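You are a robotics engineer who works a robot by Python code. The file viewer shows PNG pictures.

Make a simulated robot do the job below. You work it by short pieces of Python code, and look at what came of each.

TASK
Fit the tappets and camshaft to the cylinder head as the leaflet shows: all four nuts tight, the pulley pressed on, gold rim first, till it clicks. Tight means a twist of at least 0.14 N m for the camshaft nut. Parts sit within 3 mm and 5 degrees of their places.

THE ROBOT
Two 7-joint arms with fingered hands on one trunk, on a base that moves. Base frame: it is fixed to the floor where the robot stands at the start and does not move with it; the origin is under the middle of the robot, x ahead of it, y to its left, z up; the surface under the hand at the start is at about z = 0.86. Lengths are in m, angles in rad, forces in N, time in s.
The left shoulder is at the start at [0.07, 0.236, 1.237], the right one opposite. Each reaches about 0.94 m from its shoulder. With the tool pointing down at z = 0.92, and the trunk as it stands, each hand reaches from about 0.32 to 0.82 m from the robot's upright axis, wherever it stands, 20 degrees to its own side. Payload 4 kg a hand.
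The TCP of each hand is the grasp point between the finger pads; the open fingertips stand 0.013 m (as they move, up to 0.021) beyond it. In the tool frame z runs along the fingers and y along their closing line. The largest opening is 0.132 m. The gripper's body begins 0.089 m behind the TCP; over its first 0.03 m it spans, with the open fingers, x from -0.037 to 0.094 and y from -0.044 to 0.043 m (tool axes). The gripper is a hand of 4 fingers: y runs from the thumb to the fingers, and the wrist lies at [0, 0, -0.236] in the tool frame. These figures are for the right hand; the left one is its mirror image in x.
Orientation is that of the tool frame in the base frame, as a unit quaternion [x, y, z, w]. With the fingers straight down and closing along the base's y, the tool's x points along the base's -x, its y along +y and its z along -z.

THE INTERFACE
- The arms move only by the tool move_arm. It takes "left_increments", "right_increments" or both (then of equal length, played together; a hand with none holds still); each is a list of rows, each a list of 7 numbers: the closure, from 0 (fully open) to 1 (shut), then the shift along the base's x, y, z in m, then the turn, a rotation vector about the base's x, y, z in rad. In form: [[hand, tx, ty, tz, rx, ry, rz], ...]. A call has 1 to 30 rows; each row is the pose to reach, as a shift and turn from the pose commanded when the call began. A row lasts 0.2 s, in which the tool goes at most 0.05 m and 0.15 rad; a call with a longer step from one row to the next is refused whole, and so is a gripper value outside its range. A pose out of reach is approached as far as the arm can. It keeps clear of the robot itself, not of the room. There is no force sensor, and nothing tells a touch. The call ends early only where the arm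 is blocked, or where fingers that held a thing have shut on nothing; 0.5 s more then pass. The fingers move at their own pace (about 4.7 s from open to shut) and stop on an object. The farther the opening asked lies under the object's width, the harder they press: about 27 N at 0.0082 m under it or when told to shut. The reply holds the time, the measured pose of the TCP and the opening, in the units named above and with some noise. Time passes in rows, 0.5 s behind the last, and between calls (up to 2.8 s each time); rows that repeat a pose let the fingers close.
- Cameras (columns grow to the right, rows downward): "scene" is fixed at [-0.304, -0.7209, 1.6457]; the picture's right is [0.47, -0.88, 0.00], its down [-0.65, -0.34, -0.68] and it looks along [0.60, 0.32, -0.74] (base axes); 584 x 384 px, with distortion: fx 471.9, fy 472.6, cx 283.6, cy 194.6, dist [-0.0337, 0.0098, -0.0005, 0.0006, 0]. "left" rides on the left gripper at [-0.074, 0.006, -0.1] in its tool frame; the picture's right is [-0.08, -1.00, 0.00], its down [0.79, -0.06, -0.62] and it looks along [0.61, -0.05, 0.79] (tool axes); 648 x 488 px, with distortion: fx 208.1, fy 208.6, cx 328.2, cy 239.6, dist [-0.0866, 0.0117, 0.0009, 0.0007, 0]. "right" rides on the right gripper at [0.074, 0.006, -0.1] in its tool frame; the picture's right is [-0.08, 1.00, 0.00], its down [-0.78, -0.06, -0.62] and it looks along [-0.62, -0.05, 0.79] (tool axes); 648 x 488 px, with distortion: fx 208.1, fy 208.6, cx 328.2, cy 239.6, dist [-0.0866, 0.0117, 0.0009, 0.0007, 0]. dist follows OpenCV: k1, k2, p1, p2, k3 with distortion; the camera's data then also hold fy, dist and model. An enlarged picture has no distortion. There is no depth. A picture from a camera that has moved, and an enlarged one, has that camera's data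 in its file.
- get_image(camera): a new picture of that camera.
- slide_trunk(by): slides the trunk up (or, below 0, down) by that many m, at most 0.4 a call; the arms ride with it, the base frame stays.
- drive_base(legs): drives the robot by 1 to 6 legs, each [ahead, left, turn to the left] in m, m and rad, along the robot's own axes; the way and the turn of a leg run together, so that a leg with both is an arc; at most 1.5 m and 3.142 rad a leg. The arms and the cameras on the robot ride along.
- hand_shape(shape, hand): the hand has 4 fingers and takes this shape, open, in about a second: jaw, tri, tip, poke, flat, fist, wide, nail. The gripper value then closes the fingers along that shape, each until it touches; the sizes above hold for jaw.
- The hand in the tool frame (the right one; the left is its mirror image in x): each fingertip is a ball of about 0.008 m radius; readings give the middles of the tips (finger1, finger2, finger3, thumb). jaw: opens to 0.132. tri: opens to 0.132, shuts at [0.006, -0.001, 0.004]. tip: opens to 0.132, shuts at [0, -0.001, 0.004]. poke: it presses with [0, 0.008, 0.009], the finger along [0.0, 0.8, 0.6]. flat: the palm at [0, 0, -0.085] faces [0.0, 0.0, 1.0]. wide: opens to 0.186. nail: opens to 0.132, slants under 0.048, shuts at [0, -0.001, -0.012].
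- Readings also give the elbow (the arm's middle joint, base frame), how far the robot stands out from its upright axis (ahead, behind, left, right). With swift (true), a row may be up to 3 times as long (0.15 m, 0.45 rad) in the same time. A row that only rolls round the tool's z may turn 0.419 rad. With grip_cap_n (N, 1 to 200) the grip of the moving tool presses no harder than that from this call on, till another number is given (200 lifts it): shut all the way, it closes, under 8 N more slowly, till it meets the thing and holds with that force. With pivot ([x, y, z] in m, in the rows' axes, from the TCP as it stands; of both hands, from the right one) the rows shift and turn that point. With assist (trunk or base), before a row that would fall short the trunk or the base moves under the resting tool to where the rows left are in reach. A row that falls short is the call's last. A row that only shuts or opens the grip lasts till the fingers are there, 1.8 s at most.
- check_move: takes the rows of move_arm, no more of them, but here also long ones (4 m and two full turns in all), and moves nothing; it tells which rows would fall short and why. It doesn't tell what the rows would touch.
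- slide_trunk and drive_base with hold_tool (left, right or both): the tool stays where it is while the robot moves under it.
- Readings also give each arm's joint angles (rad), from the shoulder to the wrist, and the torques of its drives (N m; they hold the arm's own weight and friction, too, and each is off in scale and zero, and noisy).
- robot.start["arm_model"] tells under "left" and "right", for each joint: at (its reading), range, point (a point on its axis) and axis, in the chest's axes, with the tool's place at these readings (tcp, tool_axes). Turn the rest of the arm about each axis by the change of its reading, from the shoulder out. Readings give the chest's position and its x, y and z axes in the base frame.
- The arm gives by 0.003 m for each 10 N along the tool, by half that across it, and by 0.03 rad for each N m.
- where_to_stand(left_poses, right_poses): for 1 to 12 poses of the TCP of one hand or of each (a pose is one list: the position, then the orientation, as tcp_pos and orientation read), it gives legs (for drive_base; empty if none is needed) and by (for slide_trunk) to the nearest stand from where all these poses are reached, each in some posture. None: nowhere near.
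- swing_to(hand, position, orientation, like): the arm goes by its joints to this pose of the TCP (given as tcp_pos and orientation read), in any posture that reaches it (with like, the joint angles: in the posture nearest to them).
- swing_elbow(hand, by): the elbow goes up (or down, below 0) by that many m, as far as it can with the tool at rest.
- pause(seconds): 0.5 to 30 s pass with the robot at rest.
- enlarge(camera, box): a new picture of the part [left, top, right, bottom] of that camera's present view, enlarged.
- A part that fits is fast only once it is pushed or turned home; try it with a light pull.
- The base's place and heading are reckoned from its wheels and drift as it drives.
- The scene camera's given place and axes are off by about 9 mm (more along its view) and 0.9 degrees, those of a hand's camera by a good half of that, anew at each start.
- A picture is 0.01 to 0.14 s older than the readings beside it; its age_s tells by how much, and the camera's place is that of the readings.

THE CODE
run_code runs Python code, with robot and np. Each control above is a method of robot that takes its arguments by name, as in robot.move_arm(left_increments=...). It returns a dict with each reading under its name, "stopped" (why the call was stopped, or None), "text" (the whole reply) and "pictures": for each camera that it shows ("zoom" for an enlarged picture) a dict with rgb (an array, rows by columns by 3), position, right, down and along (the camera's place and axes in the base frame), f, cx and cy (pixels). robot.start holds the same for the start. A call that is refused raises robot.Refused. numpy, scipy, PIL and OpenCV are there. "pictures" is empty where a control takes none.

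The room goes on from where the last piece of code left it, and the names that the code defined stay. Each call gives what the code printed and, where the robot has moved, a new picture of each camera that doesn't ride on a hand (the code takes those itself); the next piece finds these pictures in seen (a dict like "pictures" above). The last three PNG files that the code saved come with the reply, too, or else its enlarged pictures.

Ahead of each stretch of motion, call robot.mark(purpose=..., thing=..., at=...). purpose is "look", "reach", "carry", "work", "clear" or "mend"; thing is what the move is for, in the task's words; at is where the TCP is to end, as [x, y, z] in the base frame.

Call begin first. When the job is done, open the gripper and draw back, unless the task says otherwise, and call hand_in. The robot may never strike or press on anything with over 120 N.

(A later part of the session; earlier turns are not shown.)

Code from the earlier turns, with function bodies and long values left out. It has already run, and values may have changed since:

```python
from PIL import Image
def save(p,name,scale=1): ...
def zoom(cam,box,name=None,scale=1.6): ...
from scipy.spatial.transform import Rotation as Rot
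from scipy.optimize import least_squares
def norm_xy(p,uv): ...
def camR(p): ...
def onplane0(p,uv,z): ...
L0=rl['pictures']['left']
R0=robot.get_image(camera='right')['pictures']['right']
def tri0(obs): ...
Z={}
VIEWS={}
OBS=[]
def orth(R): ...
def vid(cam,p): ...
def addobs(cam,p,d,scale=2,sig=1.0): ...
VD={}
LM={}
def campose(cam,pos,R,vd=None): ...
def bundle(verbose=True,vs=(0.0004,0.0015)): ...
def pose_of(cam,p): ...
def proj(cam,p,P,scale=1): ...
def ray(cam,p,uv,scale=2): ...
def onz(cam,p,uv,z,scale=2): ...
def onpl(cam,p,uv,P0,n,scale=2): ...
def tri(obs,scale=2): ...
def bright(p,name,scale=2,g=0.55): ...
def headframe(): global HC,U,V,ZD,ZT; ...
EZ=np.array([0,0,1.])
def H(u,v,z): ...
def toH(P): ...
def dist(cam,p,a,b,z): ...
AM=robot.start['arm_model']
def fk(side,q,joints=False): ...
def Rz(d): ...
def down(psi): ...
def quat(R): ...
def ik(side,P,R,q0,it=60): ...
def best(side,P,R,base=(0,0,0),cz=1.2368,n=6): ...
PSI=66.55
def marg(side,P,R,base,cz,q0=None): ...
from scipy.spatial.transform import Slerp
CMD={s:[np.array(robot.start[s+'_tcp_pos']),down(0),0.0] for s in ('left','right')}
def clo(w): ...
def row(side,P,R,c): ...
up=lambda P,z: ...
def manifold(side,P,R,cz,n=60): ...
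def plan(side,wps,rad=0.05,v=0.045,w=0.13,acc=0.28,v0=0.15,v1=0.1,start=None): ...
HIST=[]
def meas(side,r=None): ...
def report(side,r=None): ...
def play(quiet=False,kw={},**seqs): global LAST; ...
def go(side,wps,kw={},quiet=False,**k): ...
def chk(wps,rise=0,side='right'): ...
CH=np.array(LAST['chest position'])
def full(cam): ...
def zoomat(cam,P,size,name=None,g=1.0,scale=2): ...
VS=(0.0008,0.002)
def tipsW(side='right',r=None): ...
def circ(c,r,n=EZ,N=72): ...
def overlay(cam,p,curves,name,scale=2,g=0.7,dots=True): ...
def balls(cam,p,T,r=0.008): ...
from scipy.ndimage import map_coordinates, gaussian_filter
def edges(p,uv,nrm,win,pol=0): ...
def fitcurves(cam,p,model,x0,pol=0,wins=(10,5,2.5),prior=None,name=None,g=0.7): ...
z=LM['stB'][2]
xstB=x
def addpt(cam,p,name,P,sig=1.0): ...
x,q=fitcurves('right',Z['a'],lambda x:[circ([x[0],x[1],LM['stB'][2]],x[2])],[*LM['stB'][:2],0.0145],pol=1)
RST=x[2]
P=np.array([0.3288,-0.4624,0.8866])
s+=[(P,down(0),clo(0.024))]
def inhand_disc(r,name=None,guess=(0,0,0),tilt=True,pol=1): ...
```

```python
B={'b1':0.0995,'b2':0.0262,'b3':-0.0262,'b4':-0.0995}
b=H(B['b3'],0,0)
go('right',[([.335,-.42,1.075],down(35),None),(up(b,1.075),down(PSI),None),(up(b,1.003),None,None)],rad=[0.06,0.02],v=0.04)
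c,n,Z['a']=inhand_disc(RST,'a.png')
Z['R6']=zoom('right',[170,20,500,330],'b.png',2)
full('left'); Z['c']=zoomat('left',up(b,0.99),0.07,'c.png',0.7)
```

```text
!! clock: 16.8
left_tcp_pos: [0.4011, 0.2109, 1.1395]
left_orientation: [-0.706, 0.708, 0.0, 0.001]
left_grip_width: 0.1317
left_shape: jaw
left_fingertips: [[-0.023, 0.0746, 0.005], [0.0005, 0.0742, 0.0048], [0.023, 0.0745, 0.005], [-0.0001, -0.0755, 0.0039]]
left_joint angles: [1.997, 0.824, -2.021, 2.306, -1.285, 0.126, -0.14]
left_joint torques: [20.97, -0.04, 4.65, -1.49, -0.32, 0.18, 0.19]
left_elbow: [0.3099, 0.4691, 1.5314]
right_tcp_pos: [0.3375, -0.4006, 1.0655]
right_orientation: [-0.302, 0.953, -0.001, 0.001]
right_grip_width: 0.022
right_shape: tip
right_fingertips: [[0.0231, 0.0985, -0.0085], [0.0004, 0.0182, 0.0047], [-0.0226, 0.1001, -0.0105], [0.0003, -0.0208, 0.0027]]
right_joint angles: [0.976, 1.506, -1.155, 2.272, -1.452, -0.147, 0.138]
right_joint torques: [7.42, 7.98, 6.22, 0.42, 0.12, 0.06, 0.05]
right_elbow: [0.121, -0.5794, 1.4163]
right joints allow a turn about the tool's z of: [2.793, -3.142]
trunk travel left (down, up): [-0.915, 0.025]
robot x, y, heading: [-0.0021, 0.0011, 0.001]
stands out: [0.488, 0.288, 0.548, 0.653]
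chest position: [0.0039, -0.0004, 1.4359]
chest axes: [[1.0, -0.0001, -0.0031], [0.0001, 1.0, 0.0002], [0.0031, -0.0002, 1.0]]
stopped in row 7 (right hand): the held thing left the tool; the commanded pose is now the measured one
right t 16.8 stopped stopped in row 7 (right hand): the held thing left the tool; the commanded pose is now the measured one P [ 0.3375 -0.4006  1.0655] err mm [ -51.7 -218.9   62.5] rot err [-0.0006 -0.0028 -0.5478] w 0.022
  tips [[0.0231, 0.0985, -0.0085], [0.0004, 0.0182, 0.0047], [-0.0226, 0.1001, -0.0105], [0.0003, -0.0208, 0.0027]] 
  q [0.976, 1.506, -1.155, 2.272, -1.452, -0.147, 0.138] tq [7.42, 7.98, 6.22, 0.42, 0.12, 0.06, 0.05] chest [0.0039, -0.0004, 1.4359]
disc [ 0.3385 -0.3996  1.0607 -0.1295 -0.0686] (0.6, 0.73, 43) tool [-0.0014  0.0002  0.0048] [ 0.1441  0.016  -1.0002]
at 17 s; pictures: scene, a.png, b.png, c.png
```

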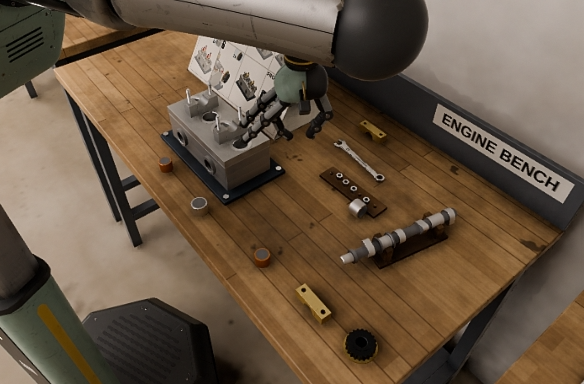

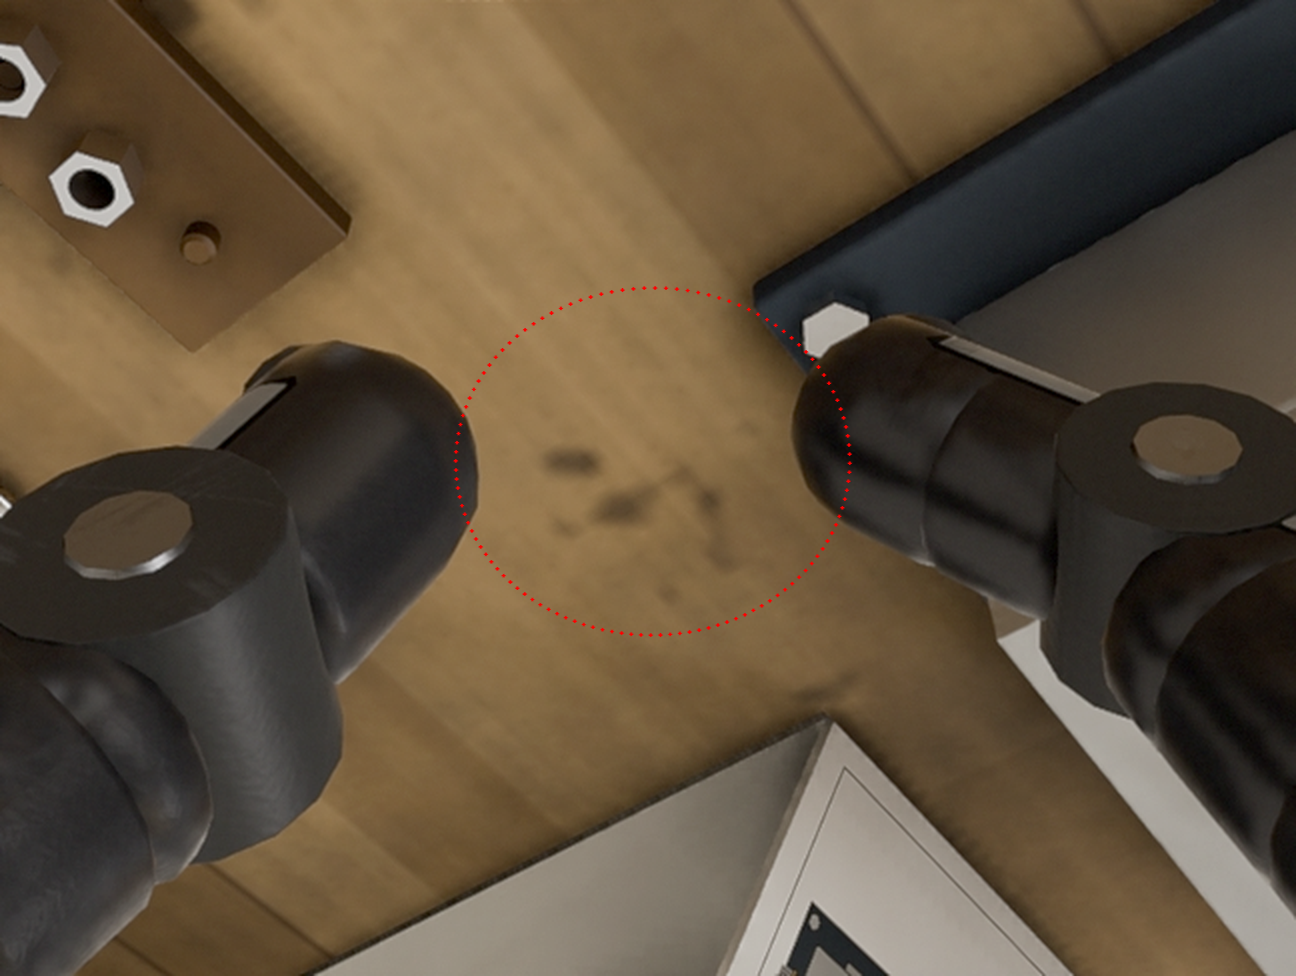

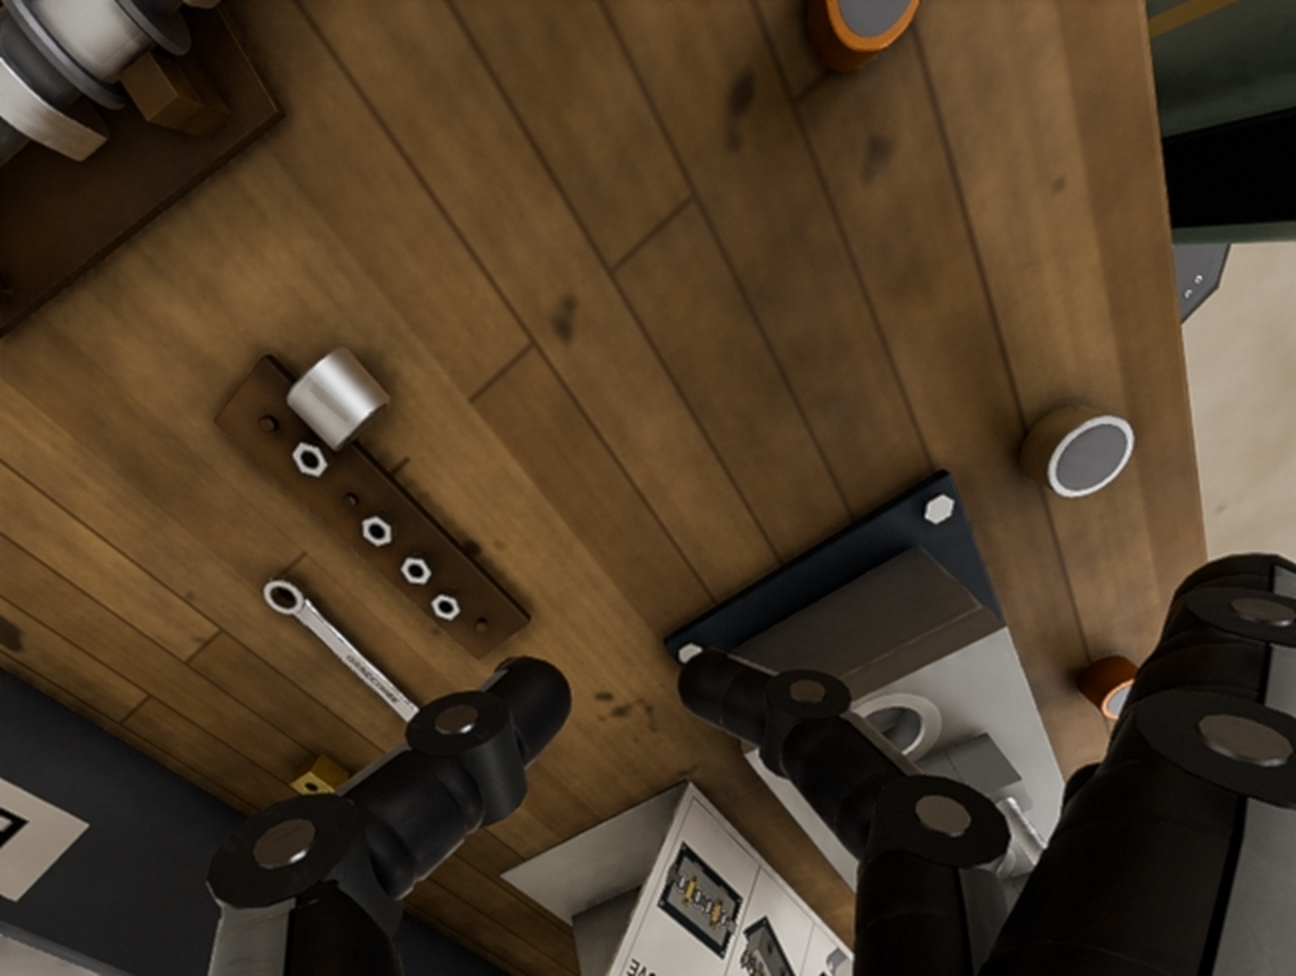

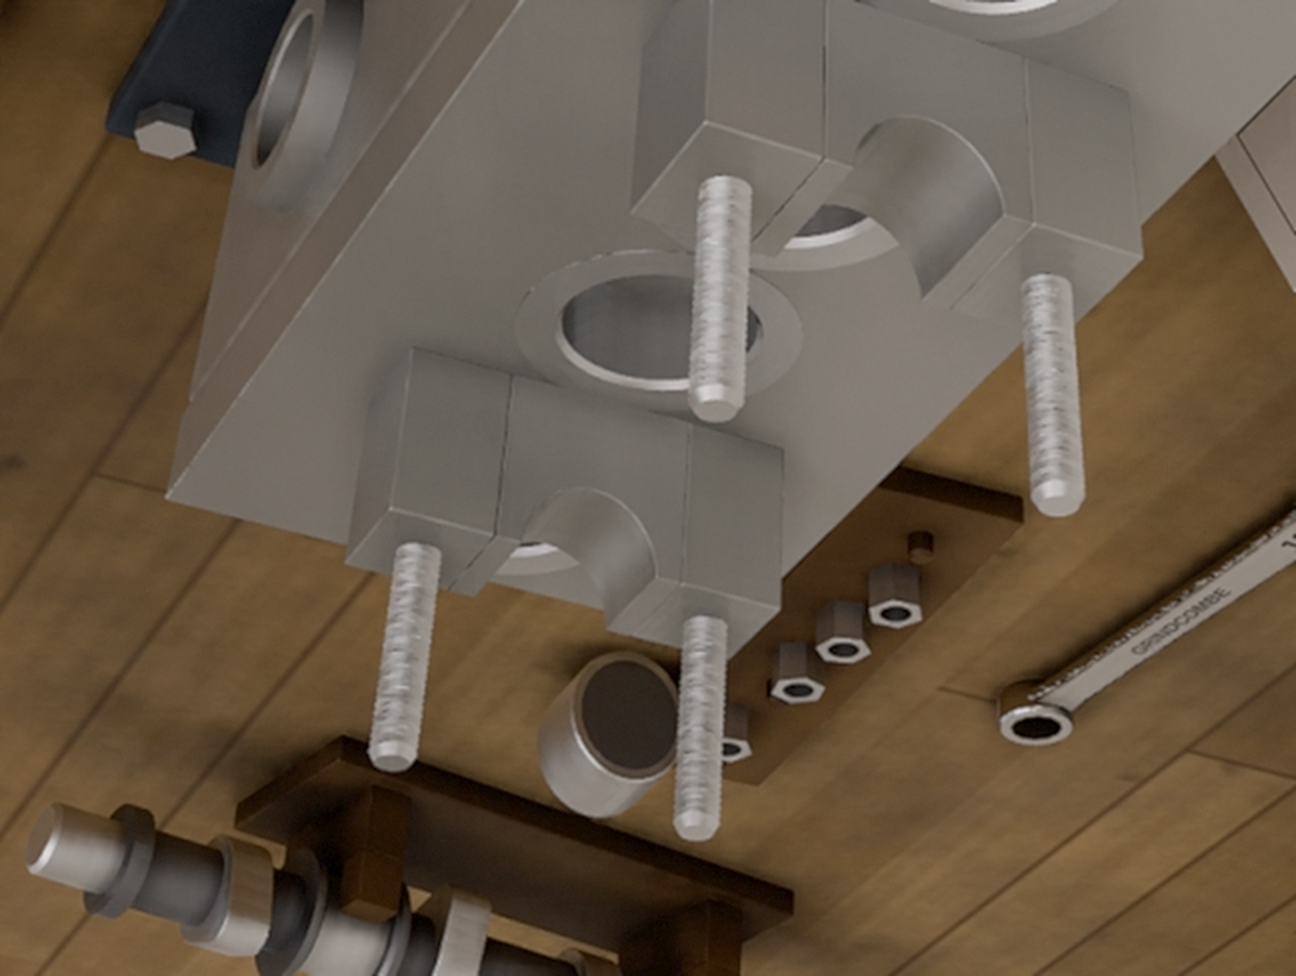

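```python
P,R=meas('right'); CMD['right']=[P,R,clo(0.024)]
Z['Ldrop']=Z['c']
addobs('right',Z['R6'],dict(nut1=(445,606),nut2=(416,570),nut3=(377,531),nut4=(310,459),ring=(283,597),t_1=(220,630),t_2=(188,663),t_4=(148,695),t_stain=(604,696),t_5=(692,199),t_6=(615,272),t_7=(795,100),boltFN=(938,510),stA=(1091,455),cFN=(1006,627),leaf=(690,783)))
bundle(['nut1','nut4','b3','t_1','cFN'],VS); headframe()
c=onz('right',Z['R6'],(339,398),ZT+0.0177); print(c,toH(c),toH(LM['nut4']))
full('right'); Z['a']=zoomat('right',c,0.04,'a.png',0.7)
full('scene'); Z['b']=zoomat('scene',c,0.04,'b.png',0.7)
```

```text
rms 0.4215818349004689
scene [-0.0027 -0.0057  0.0169  0.0137 -0.0067 -0.0062] sd [0.0031 0.0034 0.0042 0.0023 0.0025 0.0023]
left [-0.0024  0.0025  0.0034 -0.0036 -0.0075  0.0005] sd [0.0012 0.0023 0.003  0.002  0.0024 0.0027]
right [ 0.0002 -0.0007  0.0001  0.0082 -0.0042 -0.0044] sd [0.0016 0.0024 0.003  0.0022 0.0025 0.0028]
b3 [ 0.39   -0.1828  0.9607] [0.0011 0.0011 0.0036]
cFN [ 0.2947 -0.2498  0.9607] [0.0011 0.0012 0.0035]
nut1 [ 0.4541 -0.4512  0.8783] [0.0017 0.0017 0.0037]
nut4 [ 0.4109 -0.5331  0.8783] [0.0018 0.0019 0.0037]
t_1 [ 0.5519 -0.5653  0.8599] [0.0021 0.0021 0.0037]
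[ 0.3794 -0.5281  0.8776] [-0.3476  0.128  -0.0831] [-0.3396  0.1589 -0.0824]
at 17 s; pictures: a.png, b.png
```

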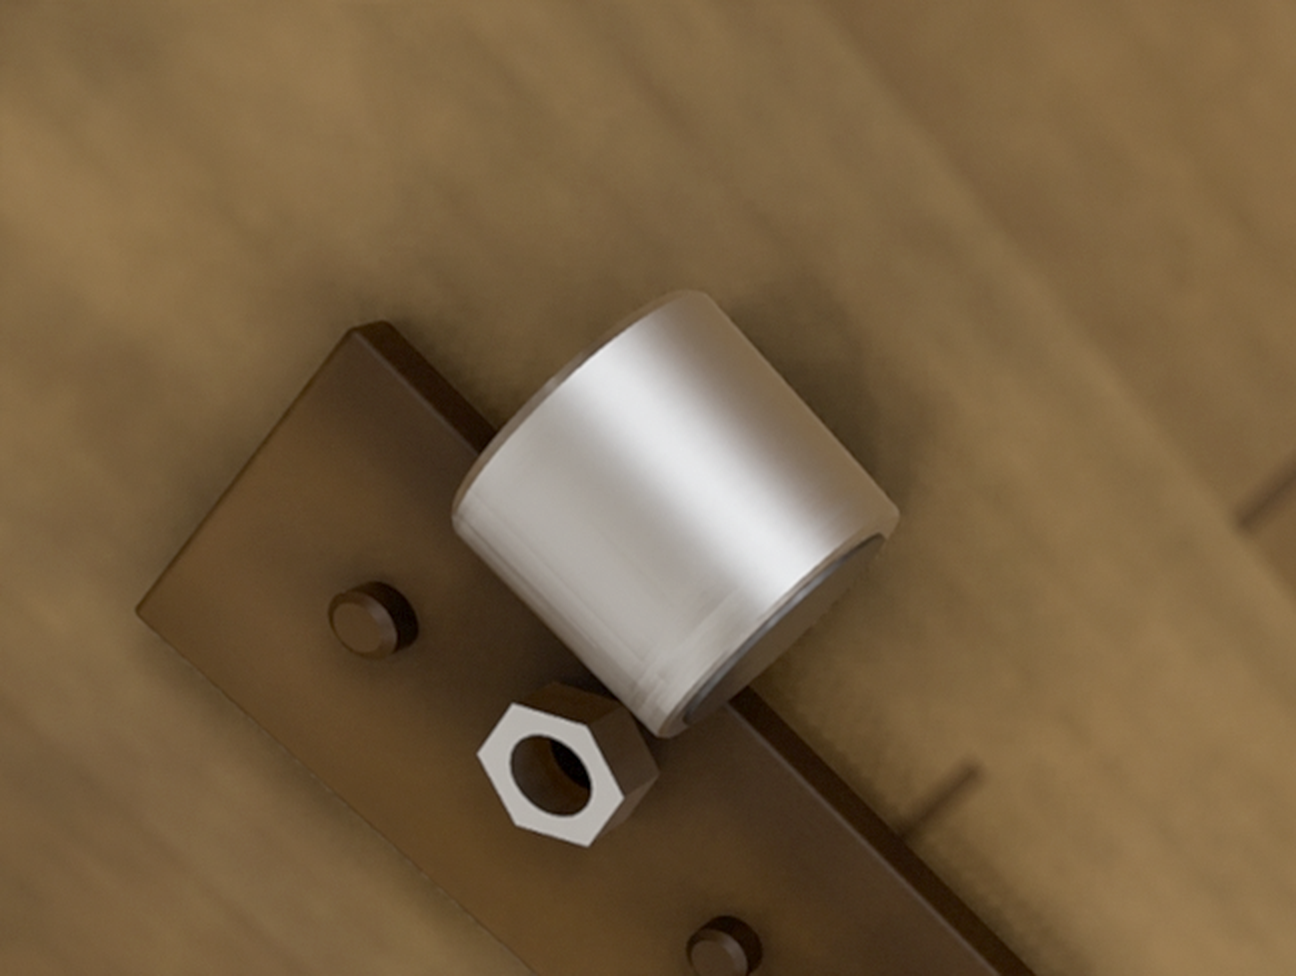

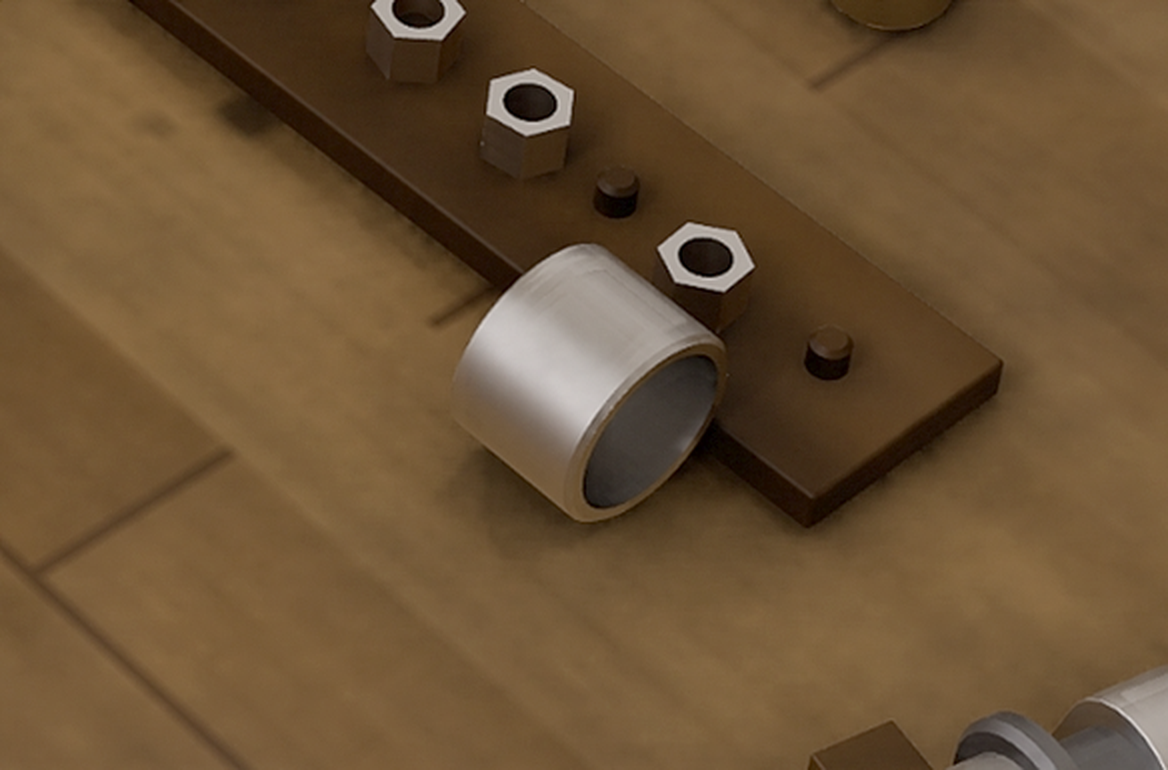

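```python
RT=0.0177
c=onz('right',Z['a'],(678,513),ZT+RT)
e1=onz('right',Z['a'],(713,300),ZT+RT);e2=onz('right',Z['a'],(897,508),ZT+RT);e3=onz('right',Z['a'],(455,525),ZT+RT);e4=onz('right',Z['a'],(656,735),ZT+RT)
a=(e2-e1)+(e4-e3); a/=np.linalg.norm(a); print(c,a,np.degrees(np.arctan2(a[1],a[0])))
print('bottom',onz('scene',Z['b'],(651,431),ZT+RT),'top',onz('left',Z['Ldrop'],(629,716),ZT+RT),onz('right',Z['a'],(785,630),ZT+RT))
wv=np.array([a[1],-a[0],0]); print('nut rel',(LM['nut4']-c)@a,(LM['nut4']-c)@wv)
def leanpose(c,a,phi,al,off=0.0025):
    wv=np.array([a[1],-a[0],0]); phi,al=np.radians([phi,al]); y=np.cos(phi)*wv+np.sin(phi)*EZ; d=np.sin(phi)*wv-np.cos(phi)*EZ; z=np.cos(al)*d-np.sin(al)*a; R=np.array([np.cross(y,z),y,z]).T
    return c-off*d-R@[0,-0.001,0.004],R
cT,aT=c,a
for al in (40,35):
    P,R=leanpose(c,a,20,al); print(P,R,'wrist',toH(P-0.236*R[:,2]),'cam',toH(P+R@[.094,.006,-.089]))
    psi=np.degrees(np.arctan2(a[1],a[0]))-180
    Rp=Rot.from_rotvec(wv*np.radians(30)).as_matrix()@down(psi); print(Rp[:,2])
    pl=up(H(-0.28,0.06,0),ZT+0.023)
    chk([(up(c,1.0),down(-50)),(P-0.06*R[:,2]+[0,0,0.02],R),(P,R),(P+[0,0,.04],R),(pl+[0,0,.02],Rp),(pl,Rp),(pl,down(-113.4)),(up(pl,1.075),down(-113.4)),(up(LM['b3'],1.075),down(-113.4)),(up(LM['b3'],.975),down(-113.4))])
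    q,e=ik('right',P-CH,R,[1,1.2,-1.5,2,-1,-.5,2.3]); print(q,e,[toH(x+CH) for x in fk('right',q,True)[2][3:6]])
```

```text
[ 0.3796 -0.5278  0.8776] [0.3988 0.917  0.    ] 66.49577949705107
bottom [ 0.3758 -0.5405  0.8776] top [ 0.3852 -0.5198  0.8776] [ 0.3852 -0.5152  0.8776]
nut rel 0.007665685908957802 0.0308194124521539
[ 0.3798 -0.5251  0.8832] [[ 0.5071  0.8617 -0.0161]
 [ 0.6148 -0.3748 -0.6939]
 [-0.604   0.342  -0.7198]] wrist [-0.1928  0.0657  0.0924] cam [-0.2154  0.1304 -0.0682]
[ 0.1994  0.4585 -0.866 ]
right hand would fall short: row 2, 3, 4, 9, 10 (row 2: joint 5, 7 at its end (1 is at the shoulder); short by 0.014 m and 0.279 rad; another posture of the arm reaches the last pose; with assist the robot looks for a place from which the rows are in reach)
[ 0.839   0.9069 -1.569   1.5001 -1.4661 -0.9908  3.002 ] 0.03978061286922582 [array([-0.3653, -0.0052,  0.3184]), array([-0.1717,  0.1144,  0.1521]), array([-0.1861,  0.0695,  0.0893])]
[ 0.3796 -0.5253  0.8834] [[ 0.5066  0.8617  0.0282]
 [ 0.6729 -0.3748 -0.6377]
 [-0.539   0.342  -0.7698]] wrist [-0.2094  0.0613  0.1044] cam [-0.2169  0.1265 -0.0574]
[ 0.1994  0.4585 -0.866 ]
right hand would fall short: row 2, 3, 4, 9, 10 (row 2: joint 5, 7 at its end (1 is at the shoulder); short by 0.009 m and 0.175 rad; another posture of the arm reaches the last pose; with assist the robot looks for a place from which the rows are in reach)
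[ 0.6981  1.0005 -1.3622  1.5876 -1.4661 -1.0445  2.8336] 0.0011679894480881628 [array([-0.3992, -0.0293,  0.3186]), array([-0.2036,  0.107 ,  0.1682]), array([-0.209 ,  0.0614,  0.1045])]
at 17 s; pictures: scene
```

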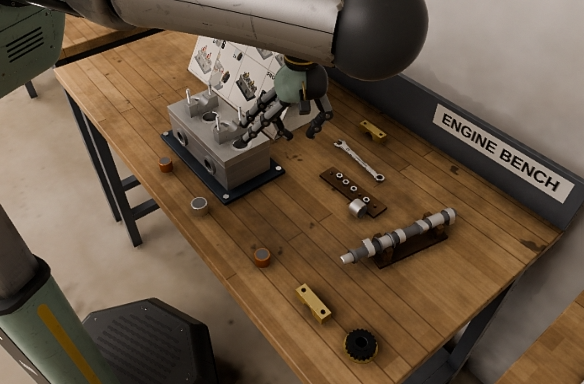

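```python
rg=np.array(AM['right']['range'])
for phi,al in ((18,40),(18,35),(18,30),(18,25)):
    P,R=leanpose(cT,aT,phi,al); s=manifold('right',P,R,CH[2],80)
    m=np.minimum(s-rg[:,0],rg[:,1]-s).min(1); print(phi,al,len(s))
    for sel in (s[:,2]<-1.7,(s[:,2]>-1.7)&(s[:,2]<0),s[:,2]>0):
        if sel.any(): i=np.argmax(np.where(sel,m,-9)); print('  ',round(m[i],2),np.round(s[i],2))
    chk([(up(cT,1.0),down(-50)),(P-0.04*R[:,2]+[0,0,0.02],R),(P,R),(P+[0,0,.03],R)])
chk([(pl,down(-113.4)),(up(pl,1.075),down(-113.4)),(up(LM['b3'],1.075),down(-113.4)),(up(LM['b3'],.975),down(-113.4))])
r=chk([(pl,down(0)),(up(pl,1.075),down(30)),(up(LM['b3'],1.075),down(PSI)),(up(LM['b3'],.975),down(PSI))])
```

```text
18 40 25
   0.36 [-0.12  0.77 -0.38  1.69 -0.03 -1.64  1.  ]
   0.17 [ 0.14 -0.23  0.48  1.56  1.25 -0.57 -1.23]
right hand would fall short: row 2, 3, 4 (row 2: joint 5, 7 at its end (1 is at the shoulder); short by 0.01 m and 0.192 rad; another posture of the arm reaches the last pose; with assist the robot looks for a place from which the rows are in reach)
18 35 29
   0.01 [ 1.2   0.92 -2.1   1.61 -1.28 -0.75  2.99]
   0.43 [-0.21  0.73 -0.27  1.74  0.09 -1.57  0.82]
   0.19 [ 0.08 -0.16  0.41  1.61  1.28 -0.74 -1.22]
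right hand would fall short: row 2, 3 (row 2: joint 5, 7 at its end (1 is at the shoulder); short by 0.006 m and 0.105 rad; another posture of the arm reaches the last pose; with assist the robot looks for a place from which the rows are in reach)
18 30 27
   0.23 [ 0.98  1.07 -1.74  1.66 -1.24 -0.86  2.77]
   0.51 [-0.22  0.62 -0.26  1.73  0.81 -1.49  0.08]
   0.23 [ 0.06 -0.15  0.44  1.66  1.24 -0.85 -1.23]
every row is in reach
18 25 31
   0.35 [ 1.03  1.16 -1.81  1.73 -1.08 -0.81  2.65]
   0.53 [-0.23  0.41 -0.04  1.75  0.93 -1.39 -0.3 ]
   0.58 [-0.3   0.6   0.11  1.79 -0.56 -1.43  1.12]
every row is in reach
right hand would fall short: row 3, 4 (row 3: joint 5, 7 at its end (1 is at the shoulder); short by 0.147 m and 0.0 rad; another posture of the arm reaches the last pose; with assist the robot looks for a place from which the rows are in reach)
every row is in reach
at 17 s; pictures: scene
```

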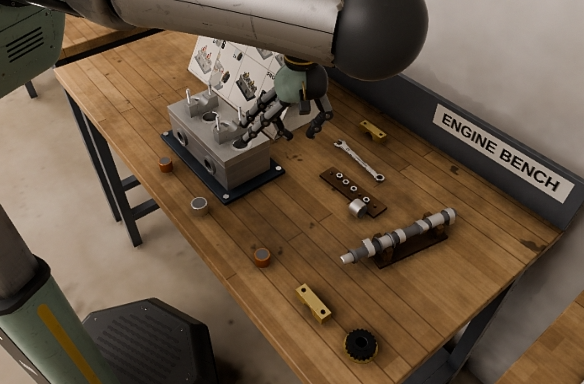

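```python
Pg,Rg=leanpose(cT,aT,18,30)
robot.mark(purpose='mend',thing='fallen steel tappet',at=Pg.tolist())
go('right',[(up(cT,0.99),Slerp([0,1],Rot.from_matrix([CMD['right'][1],Rg]))(0.8).as_matrix(),clo(0.046)),(Pg-0.02*Rg[:,2]+[0,0,0.008],Rg,None)],w=0.14)
full('right'); Z['a']=zoomat('right',cT,0.05)
def cyl(c,a,r,h0,h1,N=48): return [circ(c+h0*a,r,a,N),circ(c+h1*a,r,a,N)]
overlay('right',Z['a'],balls('right',Z['a'],tipsW())+[circ(cT+0.013*aT,RST,aT),circ(LM['nut4'],0.0042)],'a.png')
full('scene'); Z['b']=zoomat('scene',cT,0.06); overlay('scene',Z['b'],balls('scene',Z['b'],tipsW()),'b.png');
```

```text
right t 22.2 stopped None P [ 0.3785 -0.5159  0.9075] err mm [-0.2 -1.6 -0.6] rot err [-0.0016  0.0004 -0.0033] w 0.0435
  tips [[0.0225, 0.1037, -0.0118], [0.0, 0.0315, 0.0063], [-0.0234, 0.1033, -0.0123], [-0.0001, -0.0319, 0.0037]] 
  q [0.794, 1.103, -1.419, 1.742, -1.461, -0.934, 2.833] tq [11.95, 9.09, 5.83, 1.77, -0.54, -0.39, 0.03] chest [0.0041, -0.0012, 1.434]
at 22 s; pictures: scene, a.png, b.png
```

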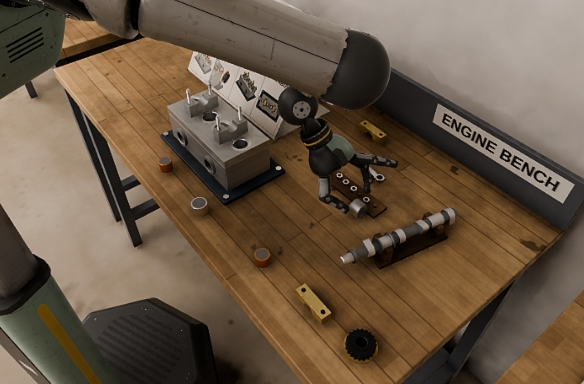

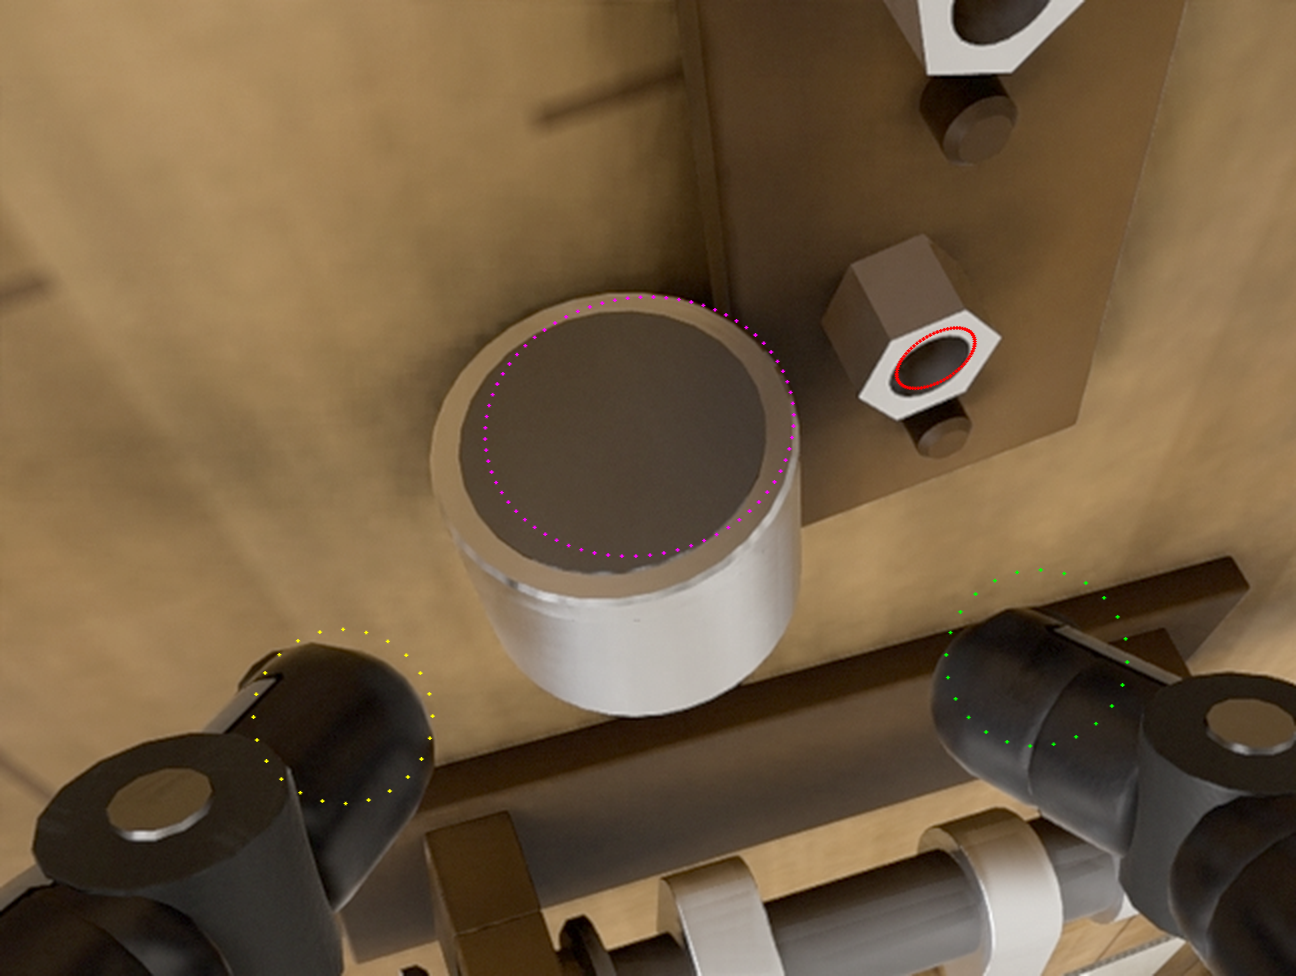

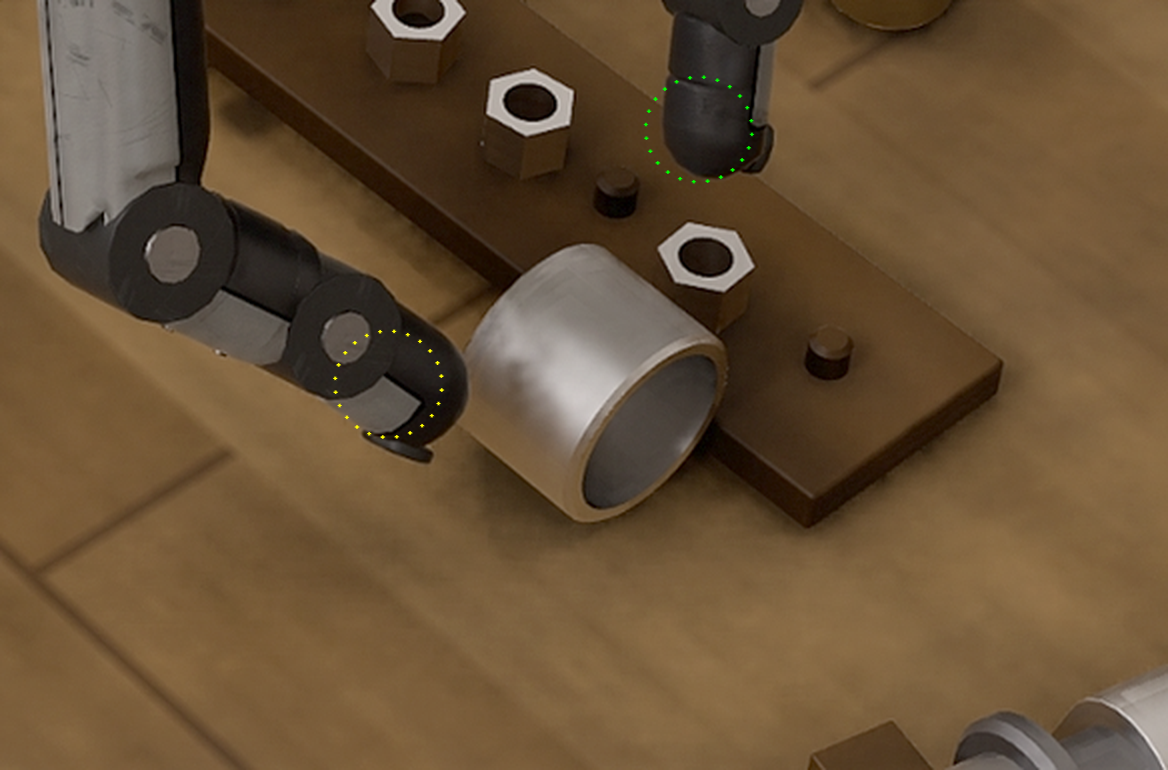

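```python
Z['R7']=Z['a']
def showLM(cam,p,name,g=0.8):
    a=overlay(cam,p,[],None,g=g); o,R=pose_of(cam,p); out={}
    for n,P in LM.items():
        if (P-o)@R[:,2]<0.02: continue
        u=proj(cam,p,P,2)[0]
        if 0<u[0]<a.shape[1] and 0<u[1]<a.shape[0]: out[n]=tuple(int(v) for v in np.round(u))
    Image.fromarray(a).save(name); print(out)
Z['R8']=zoom('right',[60,0,330,260]); showLM('right',Z['R8'],'a.png')
Z['R9']=zoom('right',[330,0,620,300]); showLM('right',Z['R9'],'b.png')
def adir(t): return np.array([np.cos(t),np.sin(t),0])
G=onpl('right',Z['R7'],(613,443),cT+0.013*aT,aT)
x,q=fitcurves('right',Z['R7'],lambda x:[circ(x[:3],RST,adir(x[3])+x[4]*EZ,120)],[*G,np.radians(66),0],pol=1,name='c.png'); print(x,np.degrees(x[3]),q,cT+0.013*aT)
```

```text
{'nut4': (1268, 712), 'stB': (683, 836), 't_5': (138, 904), 't_6': (383, 822)}
{'nut2': (376, 282), 'nut3': (341, 459), 'nut4': (305, 615), 'ring': (690, 329), 't_1': (859, 279), 't_2': (1013, 226), 't_4': (1173, 175)}
[ 0.3819 -0.5153  0.8779  1.1783  0.0079] 67.51381888589653 (0.96, 0.23, 120) [ 0.3848 -0.5159  0.8776]
at 22 s; pictures: a.png, b.png, c.png
```

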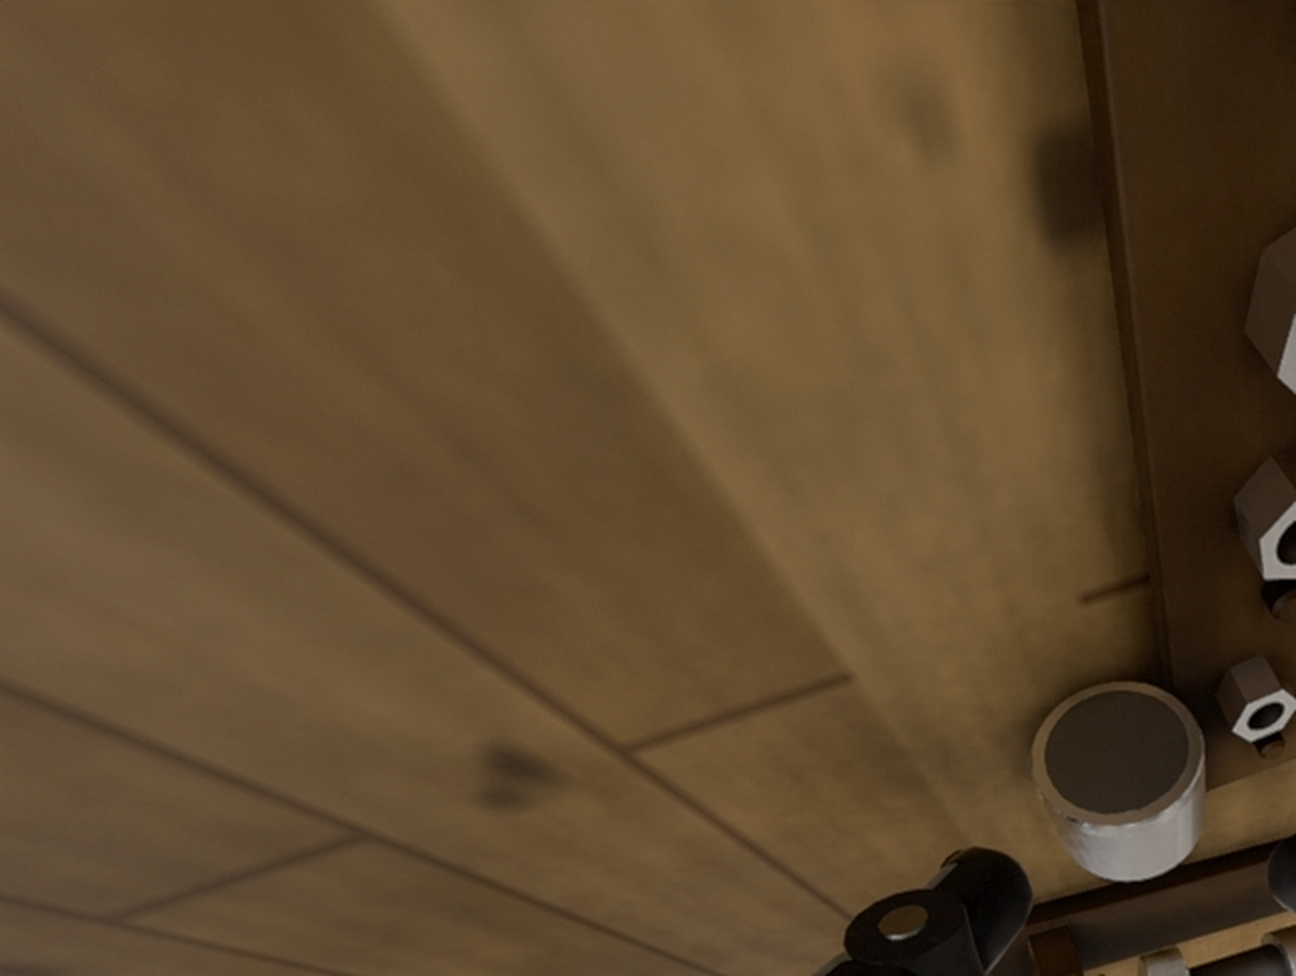

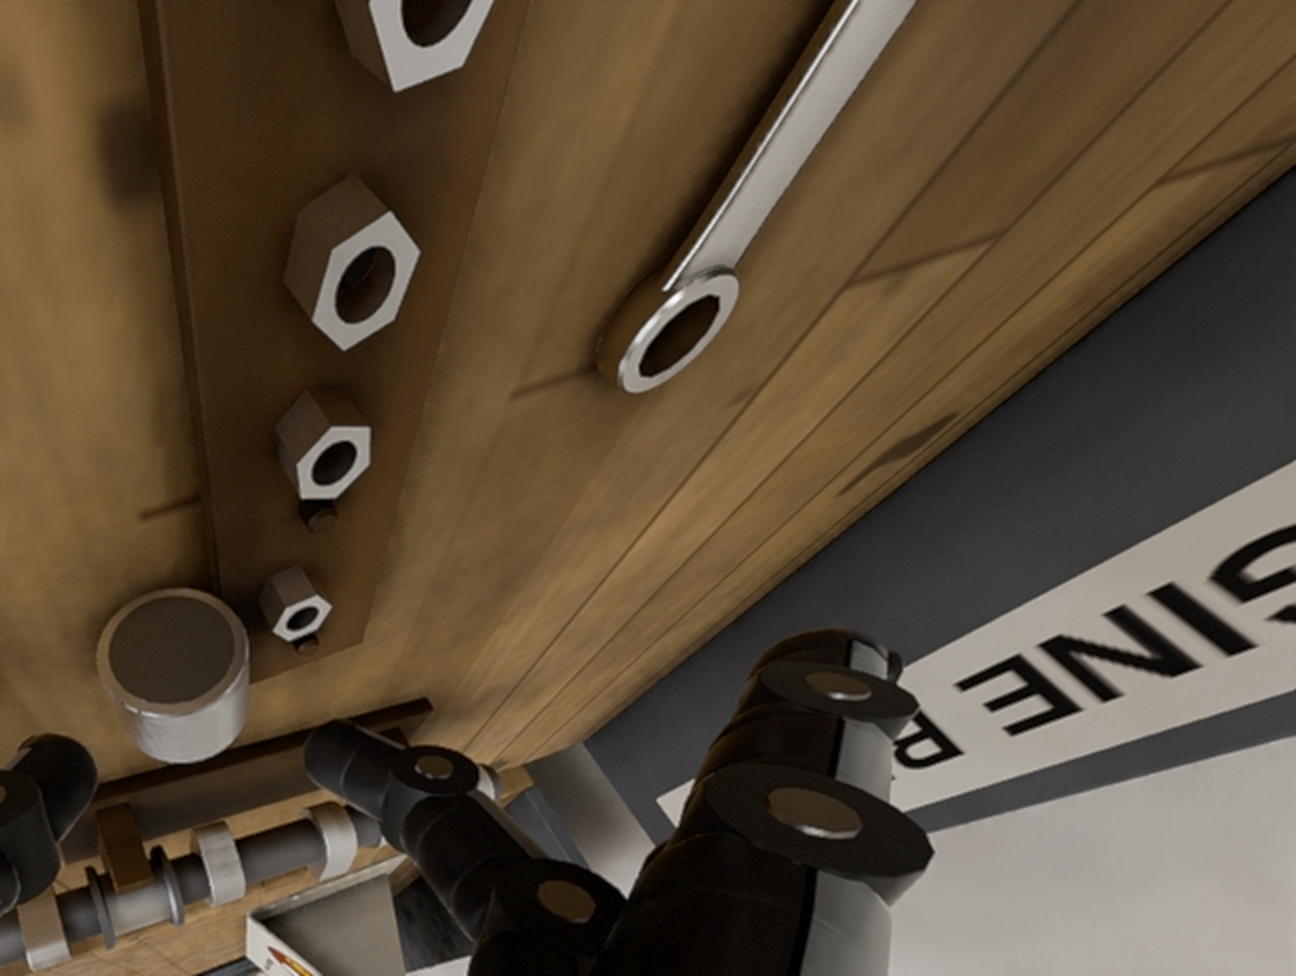

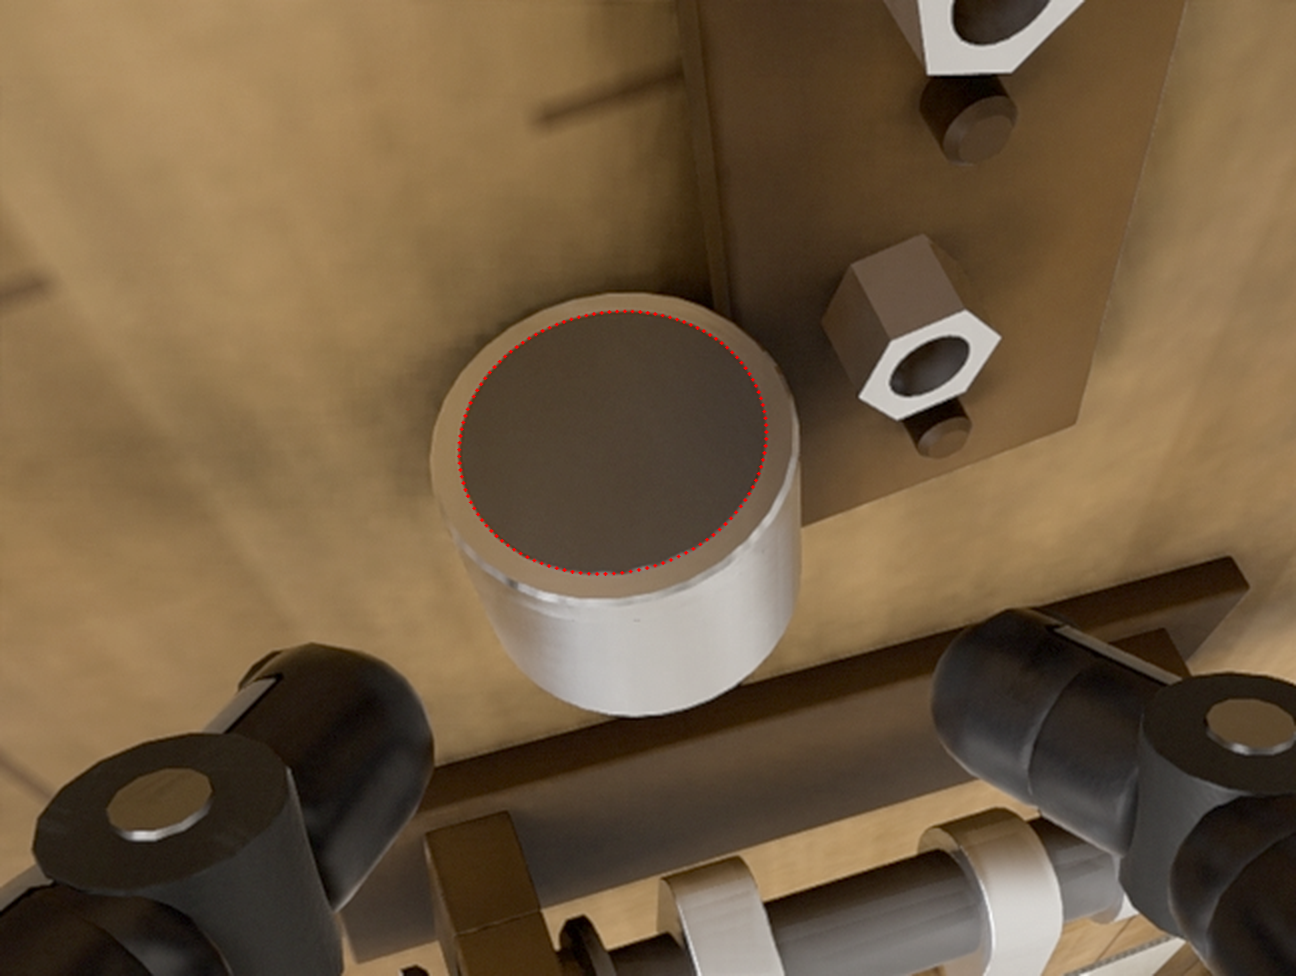

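```python
import inspect
addobs('right',Z['R8'],dict(nut4=(1266,716),t_5=(112,919),t_6=(366,837)),sig=1.5)
addobs('right',Z['R9'],dict(nut2=(365,286),nut3=(334,463),nut4=(302,618),ring=(679,334),t_1=(850,283)),sig=1.5)
addobs('right',Z['R7'],dict(nut4=(930,366)))
k6=vid('right',Z['R6']); OBS[:]=[o for o in OBS if o[0]!=k6]
bundle(['nut1','nut4','b3','t_1','cFN'],VS); headframe()
x,q=fitcurves('right',Z['R7'],lambda x:[circ(x[:3],RST,adir(x[3])+x[4]*EZ,120)],x,pol=1,wins=(14,6,3)); print(x,np.degrees(x[3]),q)
CAMT=np.array([0.074,0.006,-0.1])
def truetcp(p):
    k=vid('right',p); P,R=meas('right'); vd=VD.get(k,np.zeros(6)); dR=Rot.from_rotvec(vd[3:]).as_matrix(); o=VIEWS[k][1]
    return o+vd[:3]+dR@(P-o),dR@R
Pt,Rt=truetcp(Z['R7']); print('true-cmd',Pt-CMD['right'][0],VD[vid('right',Z['R7'])])
P,R=meas('right'); print('cam in tool',R.T@(Z['R7']['position']-P))
```

```text
rms 0.4150726203621267
scene [-0.0039 -0.0069  0.0181  0.0135 -0.0065 -0.0048] sd [0.0023 0.0035 0.0021 0.0023 0.0022 0.0017]
left [-0.0021  0.0033  0.003  -0.0033 -0.0086  0.0015] sd [0.0011 0.002  0.0024 0.002  0.002  0.0022]
right [ 0.0008 -0.0008 -0.0002  0.0091 -0.0024 -0.0017] sd [0.0011 0.0023 0.002  0.0022 0.0023 0.0021]
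b3 [ 0.3898 -0.1823  0.9618] [0.0008 0.0009 0.0031]
cFN [ 0.2947 -0.2491  0.9618] [0.0008 0.0009 0.0031]
nut1 [ 0.4534 -0.4503  0.8794] [0.0008 0.0012 0.0033]
nut4 [ 0.411  -0.5321  0.8793] [0.0008 0.0013 0.0032]
t_1 [ 0.5506 -0.5644  0.8612] [0.0009 0.0014 0.0033]
[ 0.3829 -0.5155  0.8777  1.1803  0.0068] 67.62670248834068 (0.99, 0.23, 120)
true-cmd [-0.0003 -0.0017 -0.0011] [-0.0002 -0.0001 -0.0005 -0.0003 -0.0023  0.0004]
cam in tool [ 0.0717  0.0057 -0.1008]
at 22 s; pictures: none, as the robot has not moved
```

```python
for k,v in VIEWS.items():
    if v[0]=='right': print(v[1],VD.get(k))
RCT=orth(down(0).T@camR(R0)+Rg.T@camR(Z['R7'])+down(0).T@camR(Z['R4'])+down(0).T@camR(Z['stBclose'])); print(RCT)
print(orth(meas('right',robot.start)[1].T@camR(R0)),orth(meas('right')[1].T@camR(Z['R7'])),orth(meas('left',robot.start)[1].T@camR(L0)))
for h in HIST: print(h[0]['right'][0],h[1]['right_tcp_pos'])
```

```text
[ 0.2319 -0.4649  1.3487] [ 0.0002  0.0003  0.0009 -0.0008  0.0007  0.0006]
[ 0.2552 -0.4634  1.0991] [ 0.0002 -0.     -0.0001 -0.0015 -0.0008  0.0002]
[ 0.2539 -0.4595  1.0024] [-0.0004  0.0001 -0.0002  0.0001  0.0004  0.    ]
[ 0.2543 -0.4568  0.9867] None
[ 0.2559 -0.4593  1.0159] None
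[ 0.2727 -0.4406  1.1667] None
[ 0.2723 -0.441   1.1664] None
[ 0.2721 -0.4406  1.1657] [ 0.0004  0.     -0.0001 -0.     -0.0011 -0.0011]
[ 0.4141 -0.4086  0.958 ] [-0.0002 -0.0001 -0.0005 -0.0003 -0.0023  0.0004]
[[-0.0775 -0.7845 -0.6153]
 [ 0.997  -0.0622 -0.0462]
 [-0.0021 -0.617   0.787 ]]
[[-0.0768 -0.783  -0.6173]
 [ 0.997  -0.0606 -0.0473]
 [-0.0004 -0.6191  0.7853]] [[-0.0776 -0.7844 -0.6154]
 [ 0.997  -0.0605 -0.0486]
 [ 0.0009 -0.6174  0.7867]] [[-0.0775  0.7848  0.6149]
 [-0.997  -0.0617 -0.0469]
 [ 0.0011 -0.6167  0.7872]]
[ 0.3277 -0.4642  0.902 ] [0.3285, -0.4643, 0.9003]
[ 0.3288 -0.4624  0.8866] [0.3292, -0.4633, 0.887]
[ 0.3288 -0.4624  0.915 ] [0.3297, -0.4634, 0.9146]
[ 0.3892 -0.1817  1.003 ] [0.3375, -0.4006, 1.0655]
[ 0.3787 -0.5143  0.9081] [0.3785, -0.5159, 0.9075]
at 22 s; pictures: none, as the robot has not moved
```

```python
aT=adir(np.radians(67)); cT=x[:3]-0.0133*aT; cT[2]=0.8782
Pg,Rg=leanpose(cT,aT,18,30,off=0.0008); Pg=Pg+[0.0002,0.0008,0.0003]
robot.mark(purpose='mend',thing='fallen steel tappet',at=Pg.tolist())
go('right',[(Pg-0.012*Rg[:,2],Rg,None),(Pg,Rg,None)],v=0.008)
full('right'); Z['a']=zoomat('right',cT,0.04,'a.png',0.7)
full('scene'); Z['b']=zoomat('scene',cT,0.05,'b.png',0.7)
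full('left'); Z['c']=zoomat('left',cT,0.05,'c.png',0.7)
```

```text
right t 23.9 stopped None P [ 0.3775 -0.5246  0.8849] err mm [-0.8  0.3  2. ] rot err [-0.0018  0.0067 -0.0008] w 0.0435
  tips [[0.0225, 0.1037, -0.0118], [0.0, 0.0315, 0.0063], [-0.0234, 0.1033, -0.0123], [0.0002, -0.0309, 0.0034]] 
  q [0.759, 1.101, -1.433, 1.677, -1.325, -0.944, 2.707] tq [10.79, 8.96, 4.93, 1.27, -0.1, -0.24, 0.09] chest [0.0032, -0.0008, 1.4357]
at 24 s; pictures: scene, a.png, b.png, c.png
```

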